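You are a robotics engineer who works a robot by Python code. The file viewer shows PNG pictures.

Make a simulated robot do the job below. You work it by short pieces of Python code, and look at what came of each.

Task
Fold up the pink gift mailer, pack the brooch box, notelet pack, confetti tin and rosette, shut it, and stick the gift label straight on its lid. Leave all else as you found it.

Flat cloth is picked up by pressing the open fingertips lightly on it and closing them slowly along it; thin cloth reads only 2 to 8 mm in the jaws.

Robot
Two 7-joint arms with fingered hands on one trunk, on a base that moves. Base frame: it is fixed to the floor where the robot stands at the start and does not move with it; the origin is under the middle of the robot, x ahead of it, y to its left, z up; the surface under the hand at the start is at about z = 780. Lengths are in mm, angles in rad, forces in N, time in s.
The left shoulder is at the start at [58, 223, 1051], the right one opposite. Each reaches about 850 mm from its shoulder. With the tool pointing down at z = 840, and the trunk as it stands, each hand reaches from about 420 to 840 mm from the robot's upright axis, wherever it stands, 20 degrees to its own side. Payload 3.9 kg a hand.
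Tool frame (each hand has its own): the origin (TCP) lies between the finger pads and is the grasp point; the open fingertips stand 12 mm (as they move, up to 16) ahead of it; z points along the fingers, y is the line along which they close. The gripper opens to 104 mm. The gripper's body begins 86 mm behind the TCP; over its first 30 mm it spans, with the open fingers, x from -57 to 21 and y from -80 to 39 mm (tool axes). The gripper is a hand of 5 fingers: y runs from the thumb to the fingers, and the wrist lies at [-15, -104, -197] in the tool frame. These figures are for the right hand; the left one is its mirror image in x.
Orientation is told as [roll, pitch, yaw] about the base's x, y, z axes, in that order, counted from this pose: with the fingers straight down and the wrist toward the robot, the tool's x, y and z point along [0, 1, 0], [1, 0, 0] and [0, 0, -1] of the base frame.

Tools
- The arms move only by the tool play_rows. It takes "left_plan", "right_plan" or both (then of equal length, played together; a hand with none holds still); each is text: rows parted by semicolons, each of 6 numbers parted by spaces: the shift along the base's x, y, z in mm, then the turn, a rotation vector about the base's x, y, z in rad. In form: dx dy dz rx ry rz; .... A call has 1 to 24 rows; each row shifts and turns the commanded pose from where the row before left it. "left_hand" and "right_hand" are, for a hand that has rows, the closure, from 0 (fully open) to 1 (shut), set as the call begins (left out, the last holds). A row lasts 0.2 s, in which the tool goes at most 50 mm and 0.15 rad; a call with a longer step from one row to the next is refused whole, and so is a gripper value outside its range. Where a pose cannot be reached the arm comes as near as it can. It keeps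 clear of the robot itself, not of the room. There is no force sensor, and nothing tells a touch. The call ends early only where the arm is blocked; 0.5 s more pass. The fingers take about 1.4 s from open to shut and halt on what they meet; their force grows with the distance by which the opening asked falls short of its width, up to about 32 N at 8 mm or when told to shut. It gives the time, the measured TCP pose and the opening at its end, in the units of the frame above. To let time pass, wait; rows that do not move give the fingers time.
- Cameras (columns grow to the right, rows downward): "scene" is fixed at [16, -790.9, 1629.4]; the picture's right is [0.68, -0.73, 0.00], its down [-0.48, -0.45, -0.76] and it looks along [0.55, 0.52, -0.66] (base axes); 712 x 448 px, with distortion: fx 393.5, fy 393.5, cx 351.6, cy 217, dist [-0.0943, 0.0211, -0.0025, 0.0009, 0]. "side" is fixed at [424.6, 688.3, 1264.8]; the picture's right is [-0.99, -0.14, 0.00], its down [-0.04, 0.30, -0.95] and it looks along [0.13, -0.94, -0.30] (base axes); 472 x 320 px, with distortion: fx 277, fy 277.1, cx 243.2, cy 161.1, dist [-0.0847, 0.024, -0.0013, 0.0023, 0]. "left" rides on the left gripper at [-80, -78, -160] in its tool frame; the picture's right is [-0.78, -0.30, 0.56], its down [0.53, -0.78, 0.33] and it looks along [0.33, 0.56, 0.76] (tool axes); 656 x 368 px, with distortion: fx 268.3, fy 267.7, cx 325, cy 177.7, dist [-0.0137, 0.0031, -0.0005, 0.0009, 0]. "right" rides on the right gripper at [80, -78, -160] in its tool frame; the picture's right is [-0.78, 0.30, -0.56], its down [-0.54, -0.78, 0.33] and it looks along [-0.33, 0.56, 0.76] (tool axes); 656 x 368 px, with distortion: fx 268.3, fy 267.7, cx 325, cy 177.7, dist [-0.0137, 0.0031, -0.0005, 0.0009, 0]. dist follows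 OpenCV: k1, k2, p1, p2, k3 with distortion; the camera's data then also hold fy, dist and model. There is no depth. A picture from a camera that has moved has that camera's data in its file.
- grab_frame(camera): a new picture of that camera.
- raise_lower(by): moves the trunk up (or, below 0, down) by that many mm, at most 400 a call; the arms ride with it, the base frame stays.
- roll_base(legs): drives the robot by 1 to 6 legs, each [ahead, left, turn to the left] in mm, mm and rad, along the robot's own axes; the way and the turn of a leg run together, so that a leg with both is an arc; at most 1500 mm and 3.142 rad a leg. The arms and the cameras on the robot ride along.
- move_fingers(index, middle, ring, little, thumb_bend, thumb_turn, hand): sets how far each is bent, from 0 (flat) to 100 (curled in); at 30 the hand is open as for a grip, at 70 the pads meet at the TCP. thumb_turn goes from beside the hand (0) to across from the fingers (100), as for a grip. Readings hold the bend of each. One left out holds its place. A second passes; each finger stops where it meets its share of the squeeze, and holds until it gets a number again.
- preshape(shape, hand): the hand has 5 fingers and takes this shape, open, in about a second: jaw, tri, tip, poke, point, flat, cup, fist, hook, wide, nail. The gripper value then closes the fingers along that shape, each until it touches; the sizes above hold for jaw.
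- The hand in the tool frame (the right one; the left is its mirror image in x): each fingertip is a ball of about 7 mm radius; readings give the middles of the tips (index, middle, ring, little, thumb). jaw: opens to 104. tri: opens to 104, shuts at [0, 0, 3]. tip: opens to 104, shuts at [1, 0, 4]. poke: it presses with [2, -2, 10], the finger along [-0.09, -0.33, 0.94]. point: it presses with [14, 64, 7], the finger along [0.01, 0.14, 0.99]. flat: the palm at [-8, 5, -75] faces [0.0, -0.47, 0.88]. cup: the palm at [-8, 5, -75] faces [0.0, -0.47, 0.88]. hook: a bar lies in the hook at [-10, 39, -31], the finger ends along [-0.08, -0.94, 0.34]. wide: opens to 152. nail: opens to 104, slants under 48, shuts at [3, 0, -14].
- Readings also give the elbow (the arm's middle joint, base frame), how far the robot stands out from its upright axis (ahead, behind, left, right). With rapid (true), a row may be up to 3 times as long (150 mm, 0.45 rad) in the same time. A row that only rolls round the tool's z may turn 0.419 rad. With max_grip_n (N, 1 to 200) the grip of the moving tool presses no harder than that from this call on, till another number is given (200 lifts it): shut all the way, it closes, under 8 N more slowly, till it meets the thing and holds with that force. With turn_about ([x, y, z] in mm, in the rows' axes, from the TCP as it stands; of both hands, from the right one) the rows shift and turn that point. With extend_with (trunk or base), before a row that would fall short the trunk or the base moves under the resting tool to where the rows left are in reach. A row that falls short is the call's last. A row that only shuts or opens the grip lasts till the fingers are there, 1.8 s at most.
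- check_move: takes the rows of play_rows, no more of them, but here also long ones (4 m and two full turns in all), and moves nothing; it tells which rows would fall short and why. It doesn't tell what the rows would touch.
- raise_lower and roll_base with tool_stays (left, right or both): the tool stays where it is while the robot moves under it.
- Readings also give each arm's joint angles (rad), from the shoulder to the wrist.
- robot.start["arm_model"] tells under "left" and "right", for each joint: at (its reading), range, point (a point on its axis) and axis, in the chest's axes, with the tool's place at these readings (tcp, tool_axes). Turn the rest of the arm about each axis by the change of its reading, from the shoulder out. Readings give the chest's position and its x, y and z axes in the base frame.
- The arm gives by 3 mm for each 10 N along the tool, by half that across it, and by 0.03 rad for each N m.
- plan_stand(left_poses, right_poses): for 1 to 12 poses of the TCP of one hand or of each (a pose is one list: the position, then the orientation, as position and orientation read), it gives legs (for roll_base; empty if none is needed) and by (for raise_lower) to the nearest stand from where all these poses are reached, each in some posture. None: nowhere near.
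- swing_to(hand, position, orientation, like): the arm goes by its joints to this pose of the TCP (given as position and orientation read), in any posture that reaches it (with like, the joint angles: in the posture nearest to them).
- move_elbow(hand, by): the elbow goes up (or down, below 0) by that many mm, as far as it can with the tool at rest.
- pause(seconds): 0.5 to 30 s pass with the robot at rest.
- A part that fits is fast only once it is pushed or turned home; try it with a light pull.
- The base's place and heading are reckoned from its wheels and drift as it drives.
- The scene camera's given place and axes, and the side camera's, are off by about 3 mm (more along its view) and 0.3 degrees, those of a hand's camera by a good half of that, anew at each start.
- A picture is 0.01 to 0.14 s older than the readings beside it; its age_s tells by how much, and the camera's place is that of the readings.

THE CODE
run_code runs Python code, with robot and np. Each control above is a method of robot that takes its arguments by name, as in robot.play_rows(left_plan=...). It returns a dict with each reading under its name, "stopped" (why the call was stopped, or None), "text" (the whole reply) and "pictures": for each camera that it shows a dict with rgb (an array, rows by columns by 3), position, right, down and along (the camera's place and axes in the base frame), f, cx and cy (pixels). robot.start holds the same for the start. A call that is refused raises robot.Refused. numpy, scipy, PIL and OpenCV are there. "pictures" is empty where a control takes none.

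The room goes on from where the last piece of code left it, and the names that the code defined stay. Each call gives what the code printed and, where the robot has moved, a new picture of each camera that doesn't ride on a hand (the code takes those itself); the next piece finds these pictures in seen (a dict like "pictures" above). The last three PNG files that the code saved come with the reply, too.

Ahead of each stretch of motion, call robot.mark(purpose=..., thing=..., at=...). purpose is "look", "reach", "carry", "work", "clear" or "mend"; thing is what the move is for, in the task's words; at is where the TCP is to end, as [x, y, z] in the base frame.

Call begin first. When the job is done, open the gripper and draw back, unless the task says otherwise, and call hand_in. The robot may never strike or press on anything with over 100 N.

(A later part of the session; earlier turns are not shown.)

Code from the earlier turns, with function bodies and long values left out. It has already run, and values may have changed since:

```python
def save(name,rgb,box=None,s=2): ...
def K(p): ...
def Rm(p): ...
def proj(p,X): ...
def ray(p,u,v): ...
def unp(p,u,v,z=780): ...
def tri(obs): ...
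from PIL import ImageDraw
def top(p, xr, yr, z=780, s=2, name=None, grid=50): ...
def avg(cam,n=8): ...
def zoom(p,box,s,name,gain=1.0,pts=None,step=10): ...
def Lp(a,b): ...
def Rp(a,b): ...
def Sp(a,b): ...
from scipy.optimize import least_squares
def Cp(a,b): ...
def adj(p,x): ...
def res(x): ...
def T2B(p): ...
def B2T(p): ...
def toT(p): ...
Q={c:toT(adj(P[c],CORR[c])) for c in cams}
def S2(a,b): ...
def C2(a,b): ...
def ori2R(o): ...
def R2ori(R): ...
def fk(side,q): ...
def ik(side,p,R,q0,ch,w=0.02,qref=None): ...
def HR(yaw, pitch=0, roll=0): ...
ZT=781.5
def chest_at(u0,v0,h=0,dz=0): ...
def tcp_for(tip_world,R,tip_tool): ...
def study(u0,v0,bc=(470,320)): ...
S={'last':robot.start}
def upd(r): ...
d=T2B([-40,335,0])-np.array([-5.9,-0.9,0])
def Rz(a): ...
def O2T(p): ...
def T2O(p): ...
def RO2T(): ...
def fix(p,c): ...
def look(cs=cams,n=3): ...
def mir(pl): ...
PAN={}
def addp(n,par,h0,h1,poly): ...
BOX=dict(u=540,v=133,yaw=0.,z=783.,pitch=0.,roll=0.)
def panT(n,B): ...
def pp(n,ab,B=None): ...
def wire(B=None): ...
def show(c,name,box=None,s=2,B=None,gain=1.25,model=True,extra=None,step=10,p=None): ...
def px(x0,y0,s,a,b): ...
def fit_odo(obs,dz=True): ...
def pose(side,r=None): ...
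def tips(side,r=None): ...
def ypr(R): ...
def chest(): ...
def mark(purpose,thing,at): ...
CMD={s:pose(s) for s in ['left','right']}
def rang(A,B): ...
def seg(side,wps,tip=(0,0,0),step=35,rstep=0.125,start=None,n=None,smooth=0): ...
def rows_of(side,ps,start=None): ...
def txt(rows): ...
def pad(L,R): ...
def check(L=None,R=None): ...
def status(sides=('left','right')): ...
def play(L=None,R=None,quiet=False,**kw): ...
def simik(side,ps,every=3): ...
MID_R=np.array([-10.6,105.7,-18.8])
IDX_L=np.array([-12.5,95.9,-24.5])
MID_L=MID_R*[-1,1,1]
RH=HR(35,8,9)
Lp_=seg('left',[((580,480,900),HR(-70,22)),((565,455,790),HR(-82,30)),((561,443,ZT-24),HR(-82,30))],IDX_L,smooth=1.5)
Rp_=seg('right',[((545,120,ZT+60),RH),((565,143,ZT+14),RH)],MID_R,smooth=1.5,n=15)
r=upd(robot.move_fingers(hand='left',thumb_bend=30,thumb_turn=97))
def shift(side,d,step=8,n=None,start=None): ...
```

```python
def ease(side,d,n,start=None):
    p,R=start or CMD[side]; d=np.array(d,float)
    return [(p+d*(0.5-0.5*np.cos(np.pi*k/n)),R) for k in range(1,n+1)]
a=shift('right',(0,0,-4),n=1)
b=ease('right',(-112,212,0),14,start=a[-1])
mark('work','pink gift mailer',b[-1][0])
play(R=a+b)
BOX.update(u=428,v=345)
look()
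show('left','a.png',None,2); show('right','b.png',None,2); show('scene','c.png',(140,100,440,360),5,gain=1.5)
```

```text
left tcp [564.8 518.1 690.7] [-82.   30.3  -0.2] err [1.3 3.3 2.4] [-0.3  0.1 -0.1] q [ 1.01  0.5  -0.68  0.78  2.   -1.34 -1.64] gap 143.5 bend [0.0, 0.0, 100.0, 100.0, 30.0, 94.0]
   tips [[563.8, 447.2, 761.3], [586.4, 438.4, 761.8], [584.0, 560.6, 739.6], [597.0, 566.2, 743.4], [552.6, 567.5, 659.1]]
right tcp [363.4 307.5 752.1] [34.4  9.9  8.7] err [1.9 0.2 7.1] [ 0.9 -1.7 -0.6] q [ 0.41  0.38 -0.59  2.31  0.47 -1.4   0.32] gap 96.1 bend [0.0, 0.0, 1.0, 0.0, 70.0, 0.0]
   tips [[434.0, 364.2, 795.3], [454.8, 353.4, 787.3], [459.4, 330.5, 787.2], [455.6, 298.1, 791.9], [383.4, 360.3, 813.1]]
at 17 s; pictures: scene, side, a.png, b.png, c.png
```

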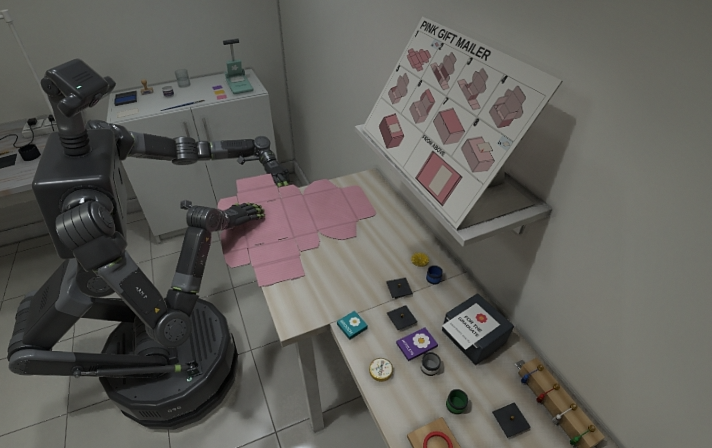

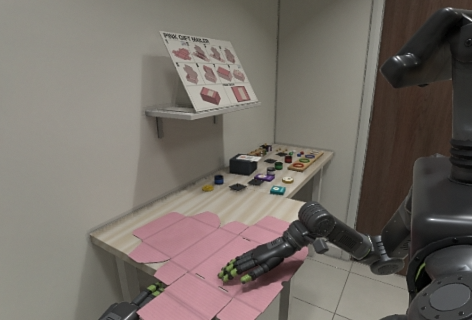

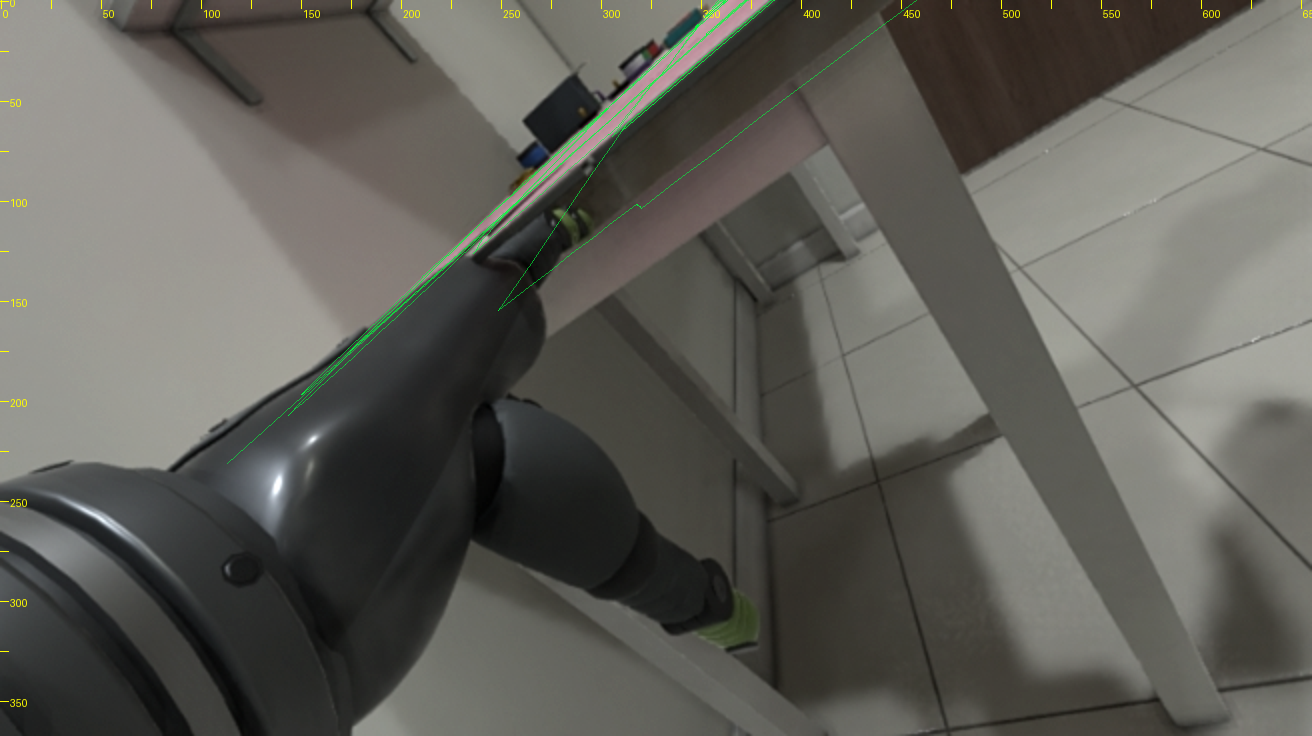

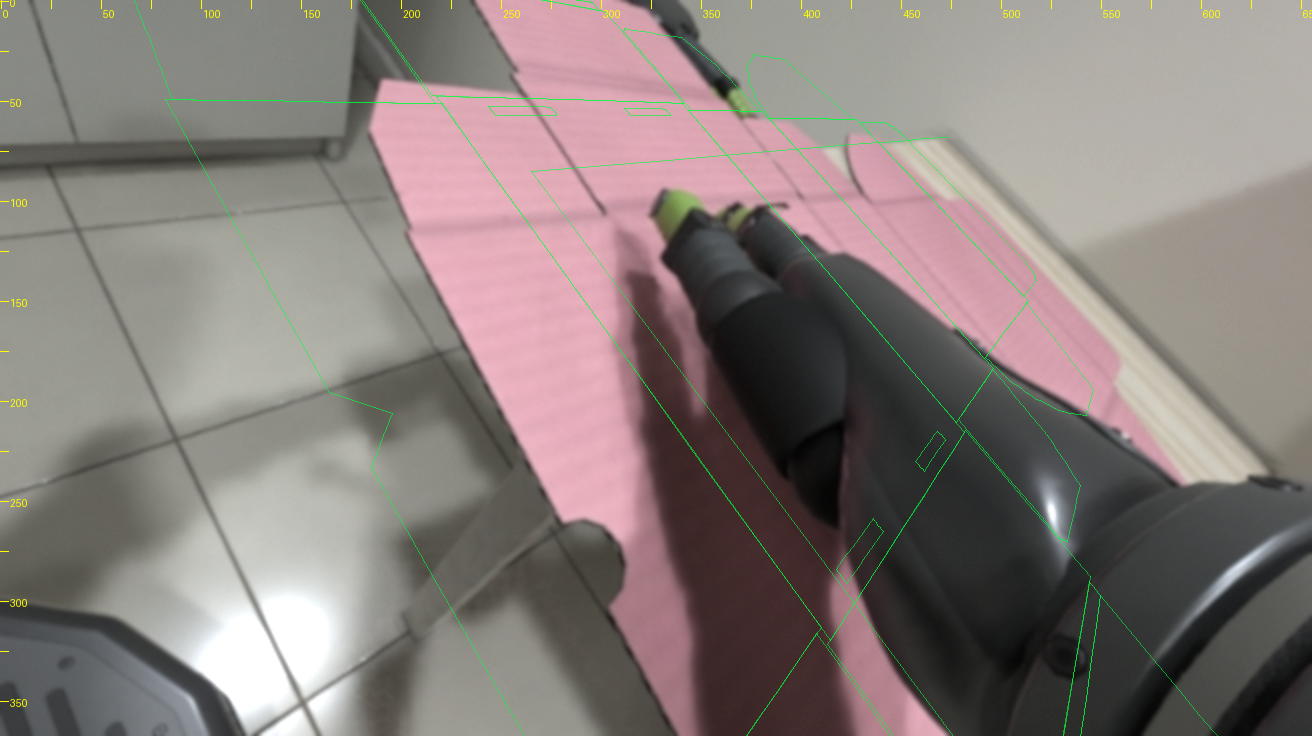

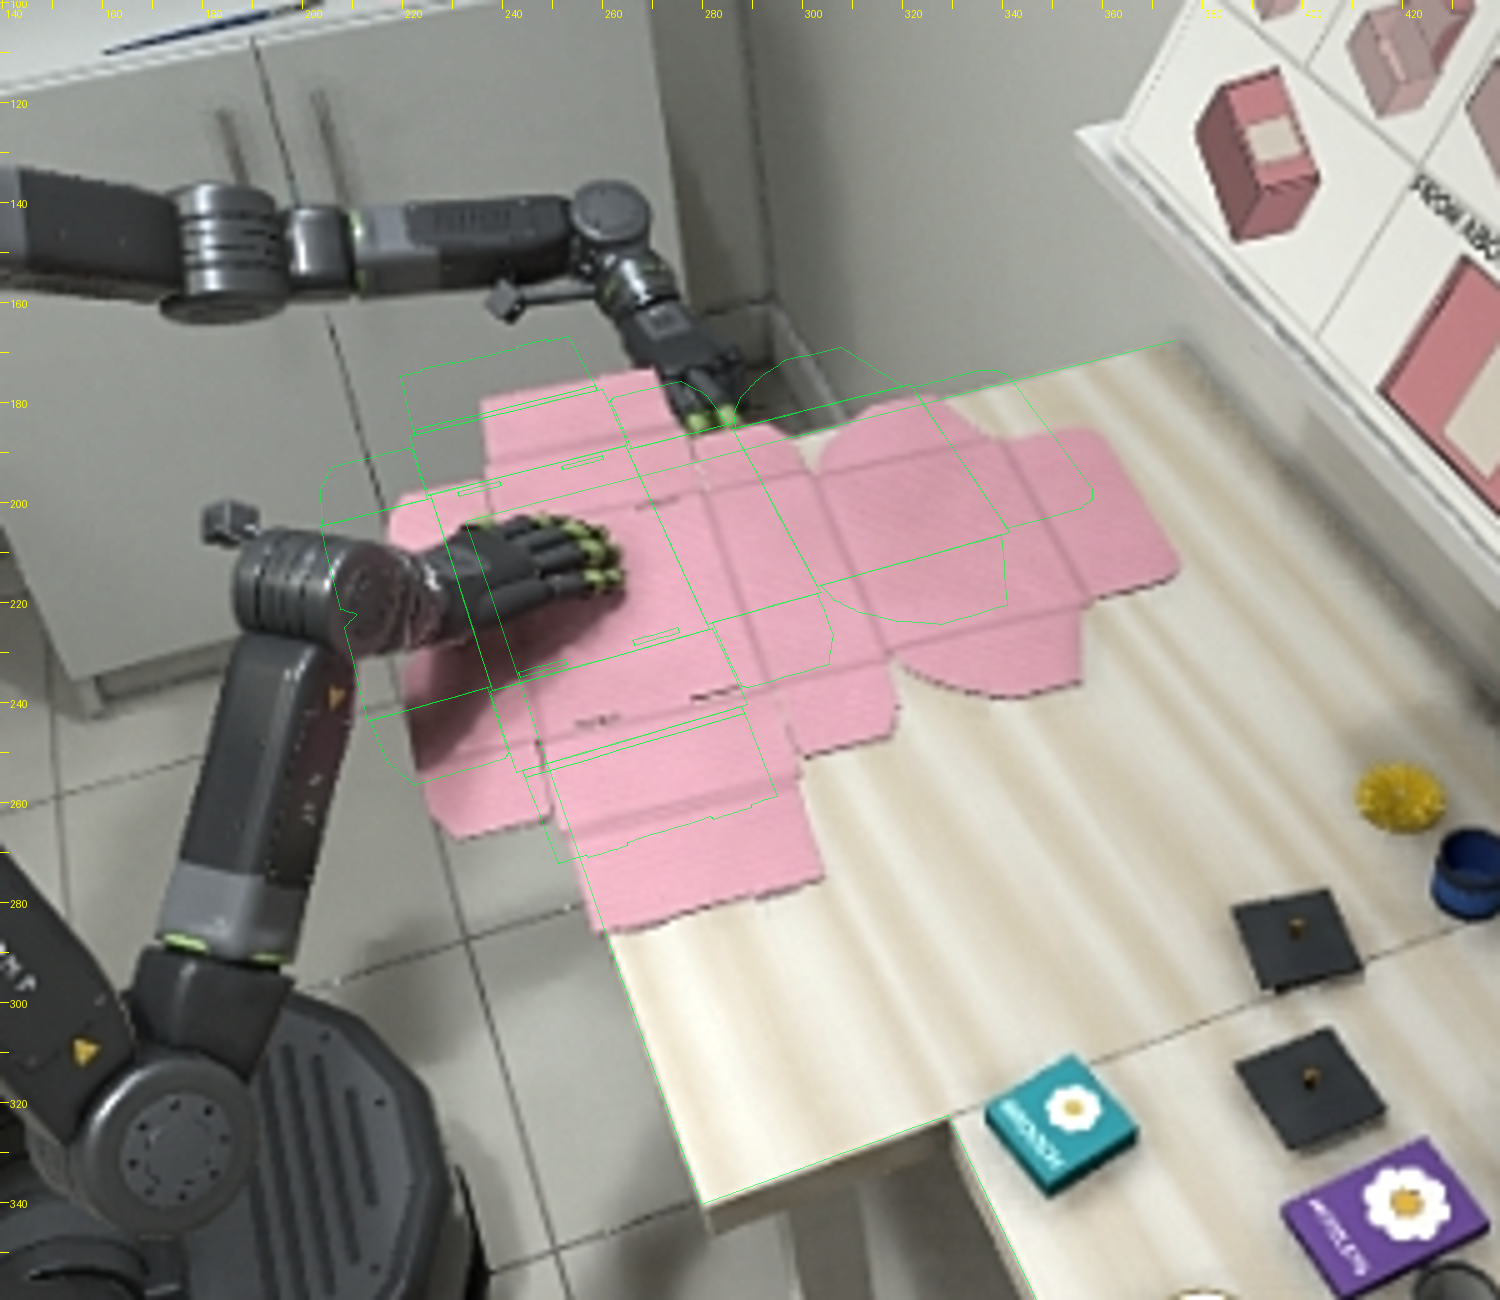

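```python
def fit(obs,keys,B=None,upd_=True):
    B=dict(B or BOX)
    def f(x):
        C={**B,**dict(zip(keys,x))}
        return np.concatenate([proj(Q[c],pp(n,ab,C))[0]-uv for c,uv,n,ab in obs])
    s=least_squares(f,[B[k] for k in keys],loss='soft_l1'); out=dict(zip(keys,s.x.round(1)))
    print({k:float(v) for k,v in out.items()},'res',f(s.x).round(1).tolist())
    if upd_: BOX.update({k:float(v) for k,v in out.items()})
    return out
o=[('scene',px(140,100,5,*q),'base',ab) for q,ab in [((592,934),(-66,-269)),((825,879),(66,-269)),((1082,683),(257,-166)),((481,400),(-66,269)),((655,369),(66,269)),((715,694),(37.5,-102)),((598,722),(-37.5,-102)),((657,504),(37.5,102))]]
o+=[('right',px(0,0,2,*q),'base',ab) for q,ab in [((381,78),(-132,172.5)),((410,232),(-149.5,105.5)),((562,523),(-149.5,10)),((609,607),(-149.5,-10))]]
fit(o,['u','v','yaw'])
show('right','b.png',None,2); show('scene','c.png',(140,100,440,360),5,gain=1.3); show('side','a.png',(80,170,330,320),6,gain=1.3)
```

```text
{'u': 457.0, 'v': 278.7, 'yaw': -4.9} res [0.5, 0.1, 0.0, -0.4, -0.1, 0.1, 0.5, 0.5, 0.4, 0.0, 0.3, 0.3, -0.1, 0.2, 0.3, 0.1, 0.2, 1.1, -1.5, -1.2, 1.8, 2.2, -0.8, -1.0]
at 17 s; pictures: b.png, c.png, a.png
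```

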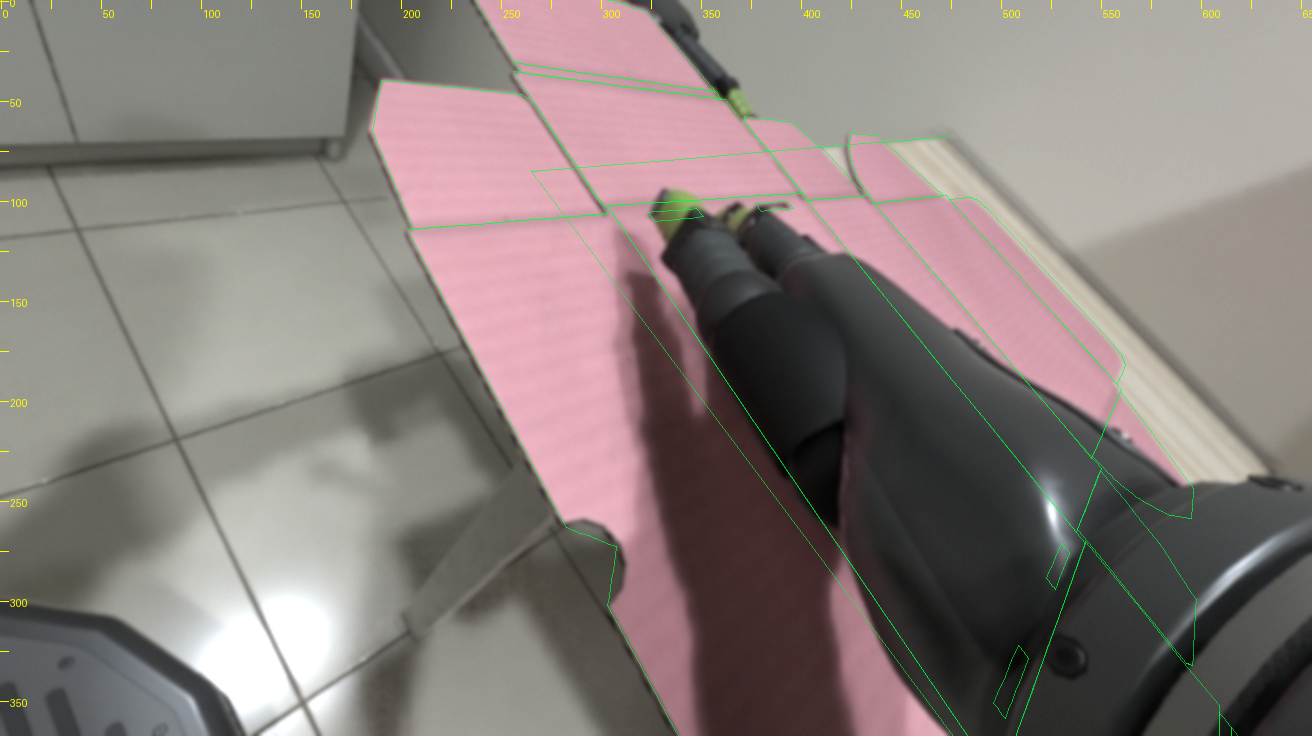

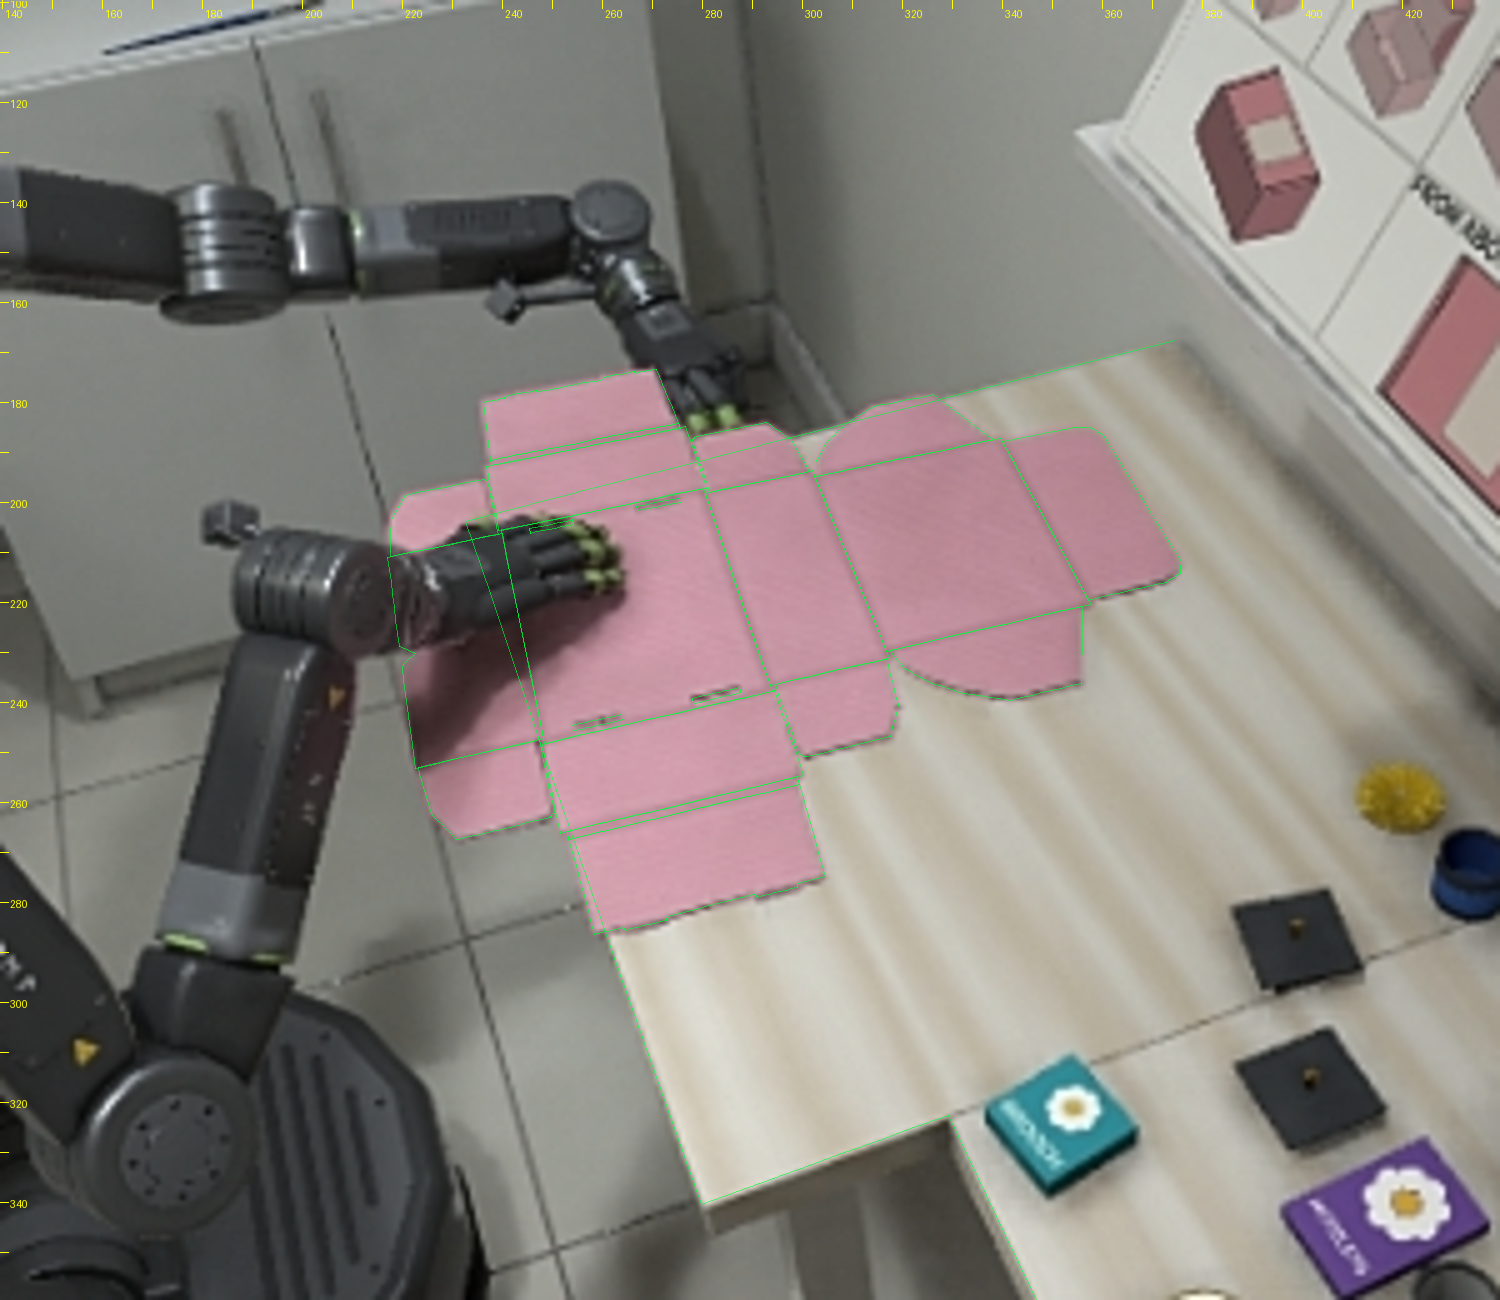

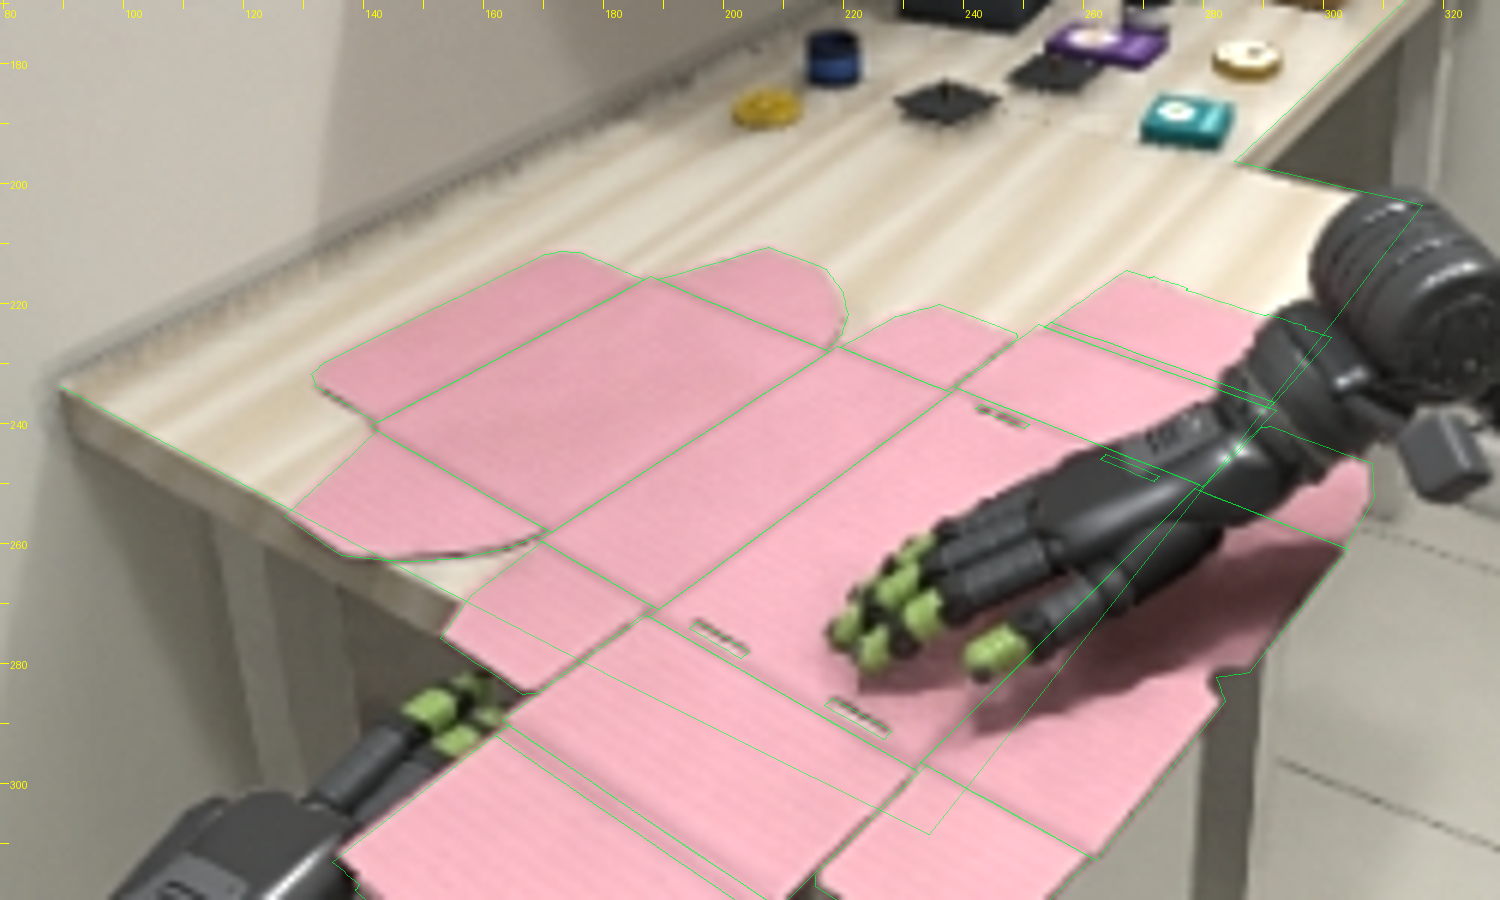

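```python
p0,Rr=CMD['right']; t0=p0+Rr@MID_R; print(t0)
g=pp('base',(44,-2)); print(g)
a=seg('right',[(t0+[0,0,17],Rr),([g[0],g[1],t0[2]+19],Rr),([g[0],g[1],t0[2]-2],Rr)],MID_R,step=16,smooth=0.5)
a.append(a[-1])
b=ease('right',(-33,70,0),12,start=a[-1])
mark('mend','pink gift mailer',b[-1][0])
play(R=a+b)
BOX.update(u=424,v=349)
look()
show('right','b.png',None,2); show('scene','c.png',(140,100,440,360),5,gain=1.3); show('side','a.png',(80,170,330,320),6,gain=1.3)
```

```text
[453.  355.  776.5]
[500.66835919 272.94896479 783.        ]
left tcp [565.  518.3 690.9] [-82.   30.3  -0.2] err [1.4 3.4 2.6] [-0.3  0.1 -0.1] q [ 1.01  0.5  -0.68  0.77  2.   -1.35 -1.64] gap 143.5 bend [0.0, 0.0, 100.0, 100.0, 30.0, 94.0]
   tips [[564.0, 447.4, 761.5], [586.5, 438.6, 762.0], [584.1, 560.8, 739.8], [597.1, 566.4, 743.6], [552.8, 567.7, 659.3]]
right tcp [378.8 295.4 752. ] [34.1 10.3  8.6] err [2.6 0.2 9. ] [ 1.  -2.1 -0.9] q [ 0.42  0.39 -0.54  2.27  0.51 -1.37  0.27] gap 96.1 bend [0.0, 0.0, 0.0, 0.0, 70.0, 0.0]
   tips [[449.4, 351.7, 795.9], [469.6, 341.8, 789.6], [476.0, 317.3, 788.2], [470.6, 285.5, 792.5], [398.7, 348.0, 813.2]]
at 22 s; pictures: scene, side, b.png, c.png, a.png
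```

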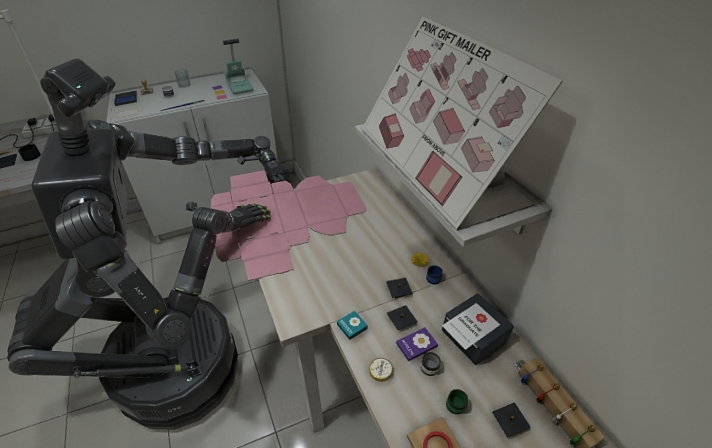

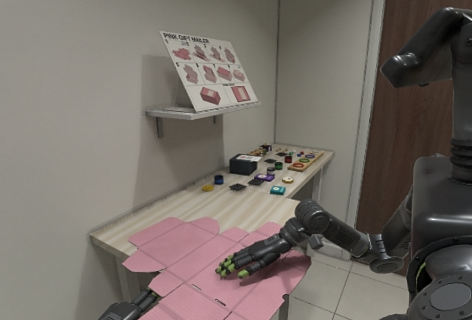

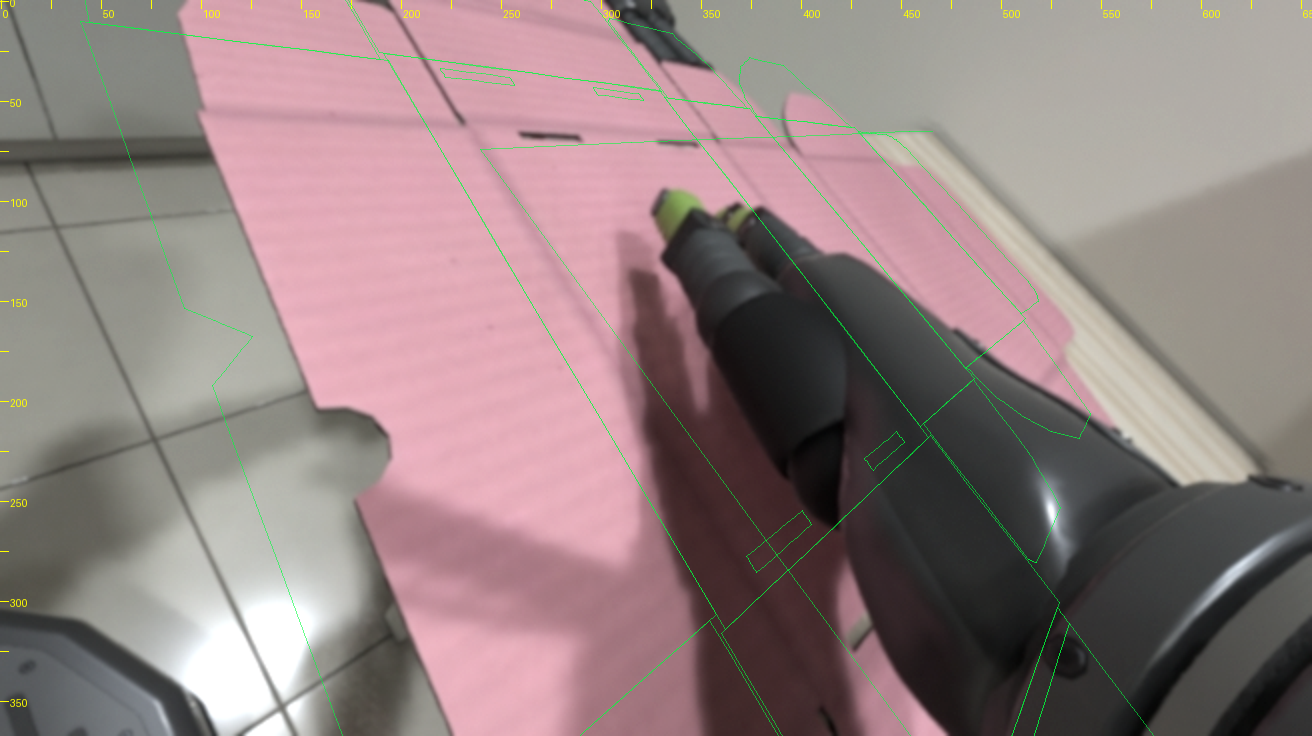

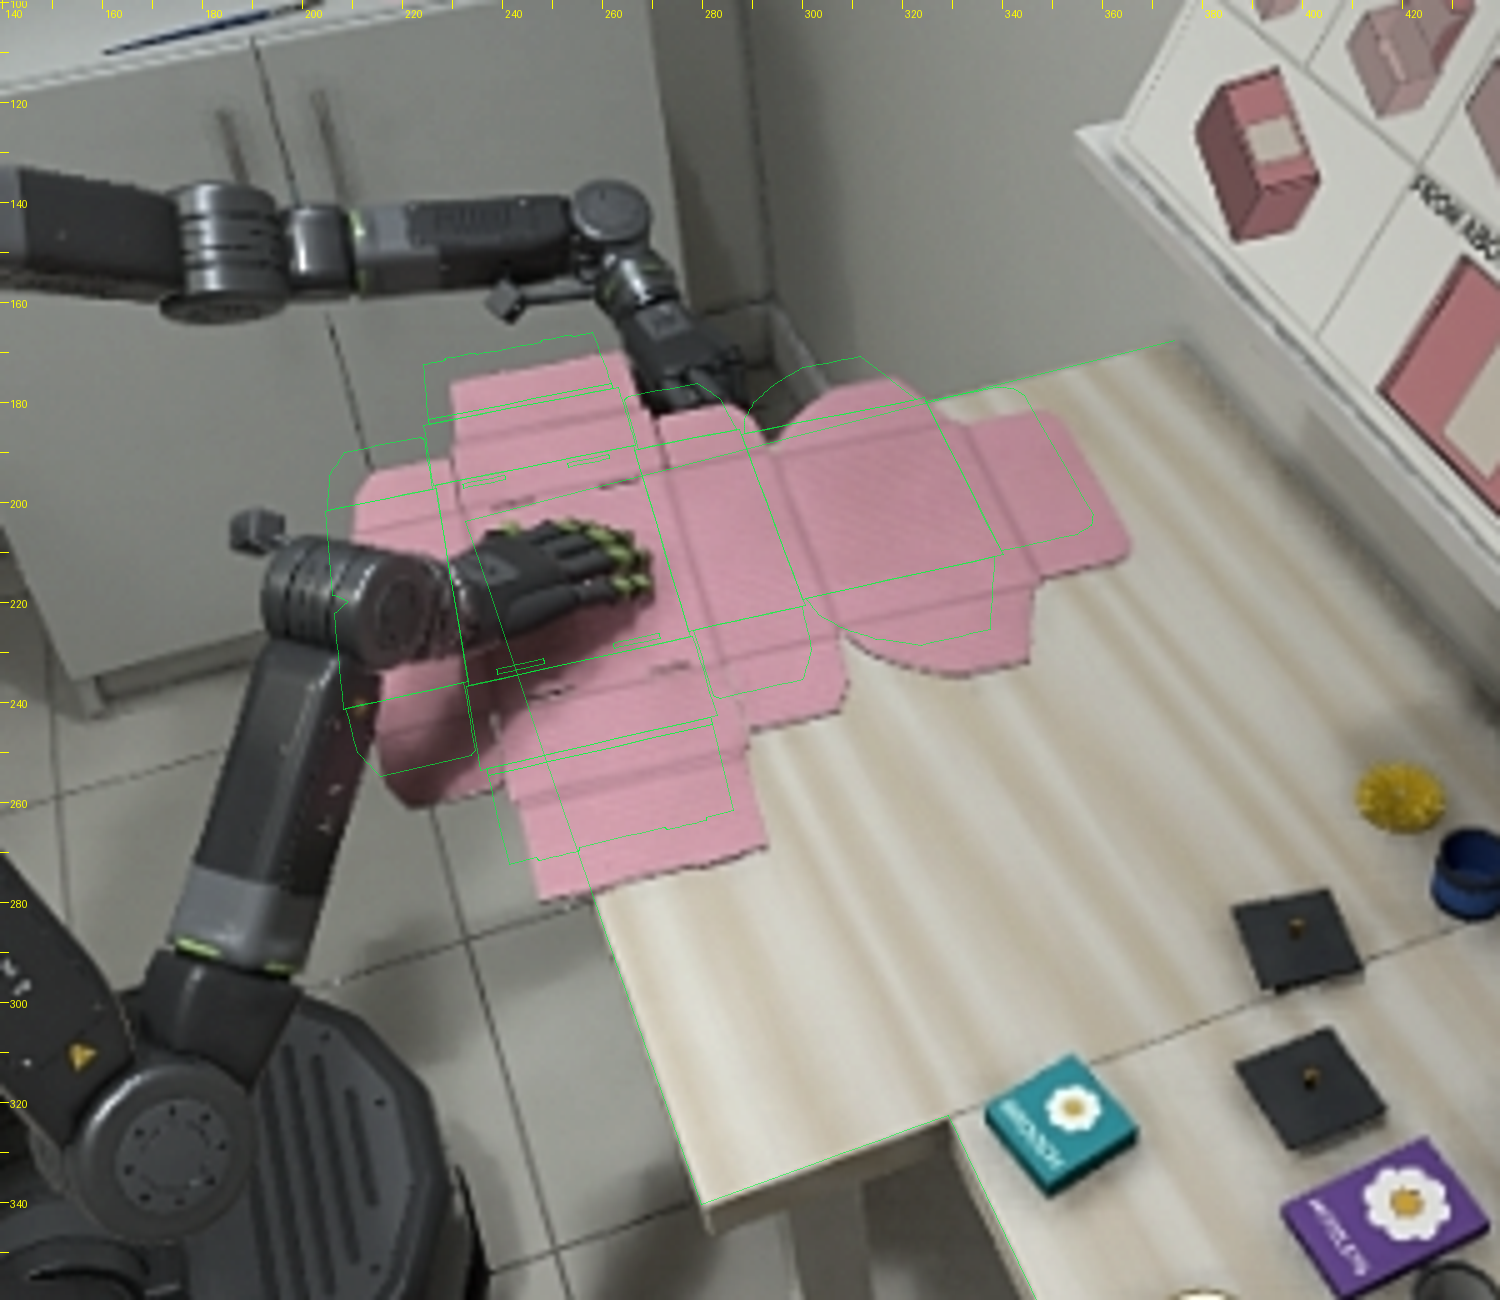

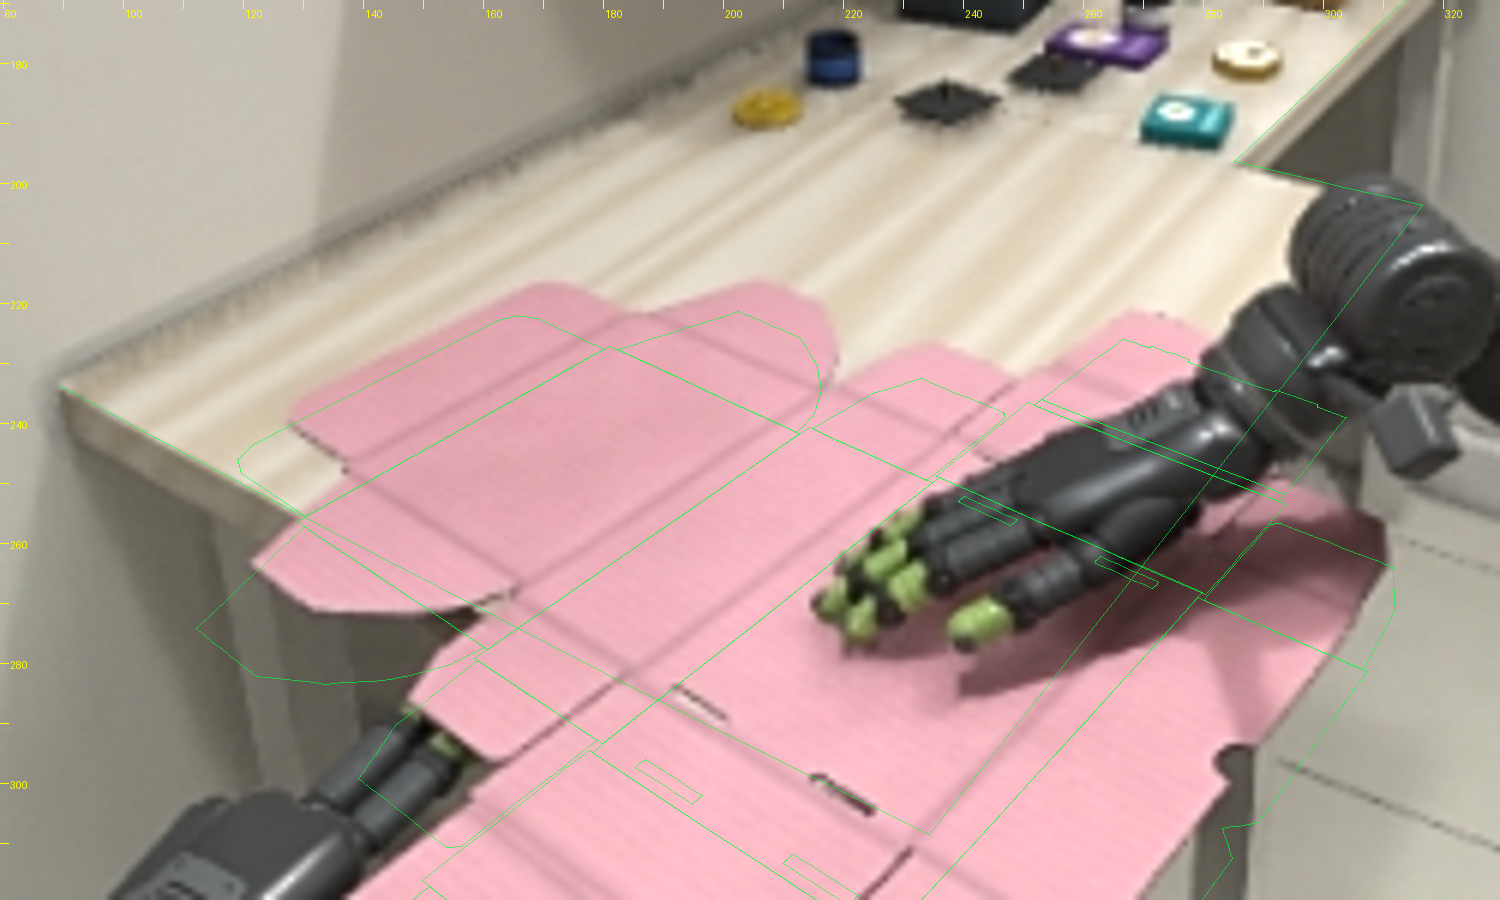

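```python
o=[('scene',px(140,100,5,*q),'base',ab) for q,ab in [((539,901),(-66,-269)),((769,846),(66,-269)),((1030,661),(257,-166)),((450,382),(-66,269)),((625,350),(66,269)),((669,667),(37.5,-102)),((618,484),(37.5,102)),((513,503),(-37.5,102))]]
o+=[('right',px(0,0,2,*q),'base',ab) for q,ab in [((550,136),(-37.5,102)),((678,143),(37.5,102)),((200,112),(-149.5,105.5))]]
o+=[('side',px(80,170,6,*q),'base',ab) for q,ab in [((843,794),(-37.5,102)),((700,702),(37.5,102)),((251,563),(257,166))]]
fit(o,['u','v','yaw'])
def inbox(X,n='base',B=None):
    R,t=panT(n,B or BOX); return (np.array(X)-t)@R
print(inbox(tips('right')).round(0)); print(inbox(tips('left')).round(0))
print(pp('base',[(149,97),(175,97),(215,97),(215,166),(185,151),(73,187),(66,269),(131,172)]).round(0))
show('side','a.png',(80,170,330,320),6,gain=1.3)
```

```text
{'u': 437.2, 'v': 314.2, 'yaw': -5.4} res [0.4, -0.1, 0.1, 0.0, -0.1, -0.3, 0.3, 0.2, -0.4, 0.2, 0.1, 0.5, 0.3, -0.2, 0.2, 0.2, 1.9, 0.5, 0.8, 0.4, -0.6, -0.9, 0.3, 0.7, 0.0, 1.2, -0.4, 1.1]
[[  9.  38.  13.]
 [ 30.  31.   7.]
 [ 38.   7.   5.]
 [ 36. -25.   9.]
 [-42.  30.  30.]]
[[ 114.  145.  -22.]
 [ 137.  138.  -21.]
 [ 123.  259.  -43.]
 [ 135.  266.  -39.]
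 [  91.  263. -124.]]
[[595. 397. 783.]
 [621. 394. 783.]
 [660. 391. 783.]
 [667. 459. 783.]
 [636. 447. 783.]
 [527. 494. 783.]
 [528. 576. 783.]
 [584. 473. 783.]]
at 22 s; pictures: a.png
```

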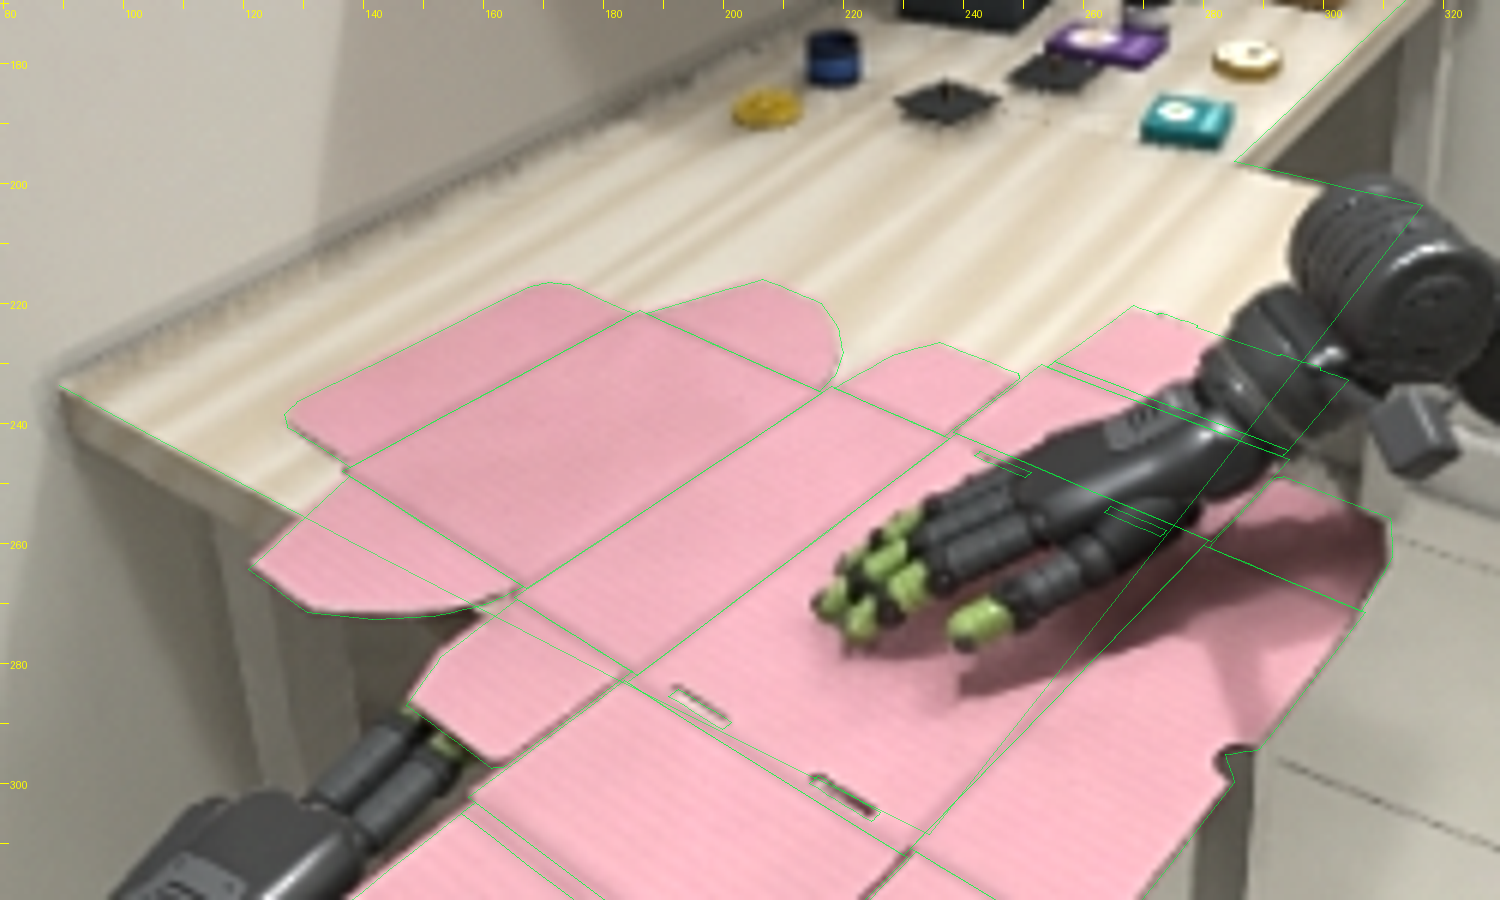

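```python
from matplotlib.path import Path as MPath
MCP=np.array([[14,25,-67],[-10.6,27,-64],[-31,20,-68],[-50,14,-72.]]); L1=[46,49,49,43]
dF=np.array([0,.864,.504]); nF=np.array([0,-.504,.864])
def handpts(side,ft=None):
    ft=np.array(S['last'][side+'_fingertips'] if ft is None else ft,float); m=np.array([1 if side=='right' else -1,1,1]); ft=ft*m
    out=[]
    def cap(a,b,r0,r1,name,n=5):
        for t in np.linspace(0,1,n): out.append((a+(b-a)*t,r0+(r1-r0)*t,name))
    for i,nm in enumerate(['idx','mid','ring','lit']):
        v=ft[i]-MCP[i]; D=np.linalg.norm(v); e=v/D; l1=L1[i]; l2=[36,41,41,29][i]
        if D<55: l2*=0.85
        x=min((D*D+l1*l1-l2*l2)/(2*D),l1); h=np.sqrt(max(l1*l1-x*x,0))
        dors=np.cross(e,[1,0,0]); dors/=np.linalg.norm(dors)
        if i<4 and dors@np.cross(dF,[1,0,0])*(np.cross(dF,[1,0,0])@-nF)<-2: dors=-dors
        pip=MCP[i]+e*x+dors*h*np.sign(np.cross(dF,[1,0,0])@-nF)
        cap(MCP[i],pip,10,9,nm+'P'); cap(pip,ft[i],9,7,nm+'D',6); out[-1]=(ft[i],7,nm+'TIP')
    for x in (10,-8,-26,-44): cap(np.array([x,18,-72.])+2*nF,np.array([x*.8-3,-55,-112.])+2*nF,14,18,'palm')
    tb=np.array([10,-38,-88.]); v=ft[4]-tb; D=np.linalg.norm(v)
    side_=ft[4]*0+[0.6,-1,0]; side_-=v/D*(side_@v/D); side_/=np.linalg.norm(side_)
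    kn=tb+v*.55+side_*np.sqrt(max(50**2-(D/2)**2,4))*.8
    cap(tb,kn,17,13,'thumbB'); cap(kn,ft[4],11,8,'thumbD',6); out[-1]=(ft[4],8,'thumbTIP')
    cap(np.array([-15,-66,-122.]),np.array([-15,-71,-153.]),36,38,'adapter',3)
    out.append((np.array([-15,-104,-197.]),60,'wrist')); out.append((np.array([86,-86,-172.]),26,'cam'))
    return np.array([o[0] for o in out])*m,np.array([o[1] for o in out]),[o[2] for o in out]
def pdist(n,X,B):
    Y=inbox(X,n,B); pl=PAN[n]['poly'][:,:2]; ins=MPath(pl).contains_points(Y[:,:2])
    A=pl; Bq=np.roll(pl,-1,0); E=Bq-A
    t=np.clip(((Y[:,None,:2]-A)*E).sum(-1)/(E*E).sum(-1),0,1); d=np.linalg.norm(Y[:,None,:2]-A-t[...,None]*E,axis=-1).min(1)
    d[ins]=0
    return np.hypot(d,Y[:,2]),Y
def tabdist(X):
    def bx(lo,hi): return np.linalg.norm(np.maximum(np.maximum(np.array(lo)-X,X-np.array(hi)),0),axis=1)
    return np.minimum.reduce([bx([374.5,-171,ZT-28],[926,416,ZT-.5]),bx([505,-1500,ZT-28],[926,-171,ZT-.5]),bx([714,-339,1115],[926,138,1140]),bx([926,-2000,0],[2000,2000,2000])])
def clear(side,ps,B=None,ft=None,thr=6,tag=''):
    B=B or BOX; H,r,nm=handpts(side,ft); p,R=ps; X=H@R.T+p; res=[]
    for n in PAN:
        d,Y=pdist(n,X,B); d=d-r-.8; i=d.argmin()
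        if d[i]<thr: res.append('%s:%s %.0f%s'%(n,nm[i],d[i],'i' if Y[i,2]>0 else 'o'))
    d=tabdist(X)-r; i=d.argmin()
    if d[i]<thr: res.append('TABLE:%s %.0f'%(nm[i],d[i]))
    print(tag,'; '.join(res))
def hh(pl,pr,ftl=None,ftr=None):
    A,ra,na=handpts('left',ftl); B_,rb,nb=handpts('right',ftr)
    D=np.linalg.norm((A@pl[1].T+pl[0])[:,None]-(B_@pr[1].T+pr[0])[None],axis=-1)-ra[:,None]-rb[None]
    i,j=np.unravel_index(D.argmin(),D.shape); return '%s-%s %.0f'%(na[i],nb[j],D[i,j])
def drawhand(side,ps=None,ft=None):
    H,r,nm=handpts(side,ft); p,R=ps or pose(side); return H@R.T+p,r
im=show('side','a.png',(80,170,330,320),6,gain=1.3,model=False); d=ImageDraw.Draw(im,'RGBA')
for s in ('left','right'):
    X,r=drawhand(s); uv=(proj(Q['side'],X)-[80,170]+.5)*6; z=(X-Q['side']['position'])@Q['side']['along']
    for q,rr in zip(uv,r*277/z*6): d.ellipse([q[0]-rr,q[1]-rr,q[0]+rr,q[1]+rr],outline=(0,255,0,120))
im.save('a.png')
IDX_L=np.array([-10.9,96.1,-25.6]); MID_L=np.array([10.2,106.6,-20.2])
def BH(yaw,pitch=0,roll=0): return HR(yaw+BOX['yaw'],pitch,roll)
def tcpof(X,R,tip): return (np.array(X,float)-R@np.array(tip,float),R)
# (wall angle, middle tip a, b, offset below panel, yaw, pitch)
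keys=[(0,208,136,-20,-68,33),(0,208,136,-8,-68,34),(8,208,135,-8,-68,38),(18,202,108,-8,-70,40),(30,197,85,-9,-74,42),(45,195,78,-13,-82,40),(60,195,76,-21,-88,32),(75,192,76,-26,-91,20),(90,182,76,-29,-92,12),(110,172,76,-28,-92,8),(125,168,76,-26,-92,5)]
q=np.array(S['last']['left_joint angles'])
for th,a_,b_,o_,yw,pt in keys:
    B={**BOX,'back':th}; ps=tcpof(pp('lid',(a_,b_,o_),B),BH(yw,pt),MID_L)
    q,e,er=ik('left',*ps,q,chest(),w=.01)
    clear('left',ps,B,tag='%d q4 %.2f e %.1f idx %s %s'%(th,q[3],e,inbox(ps[0]+ps[1]@IDX_L,'lid',B).round(0),hh(ps,pose('right'))))
    clear('right',pose('right'),B,tag='      R',thr=15)
```

```text
Traceback (most recent call last):
  File "code22", line 2, in <module>
    from matplotlib.path import Path as MPath
ModuleNotFoundError: No module named 'matplotlib'
at 22 s; pictures: none, as the robot has not moved
```

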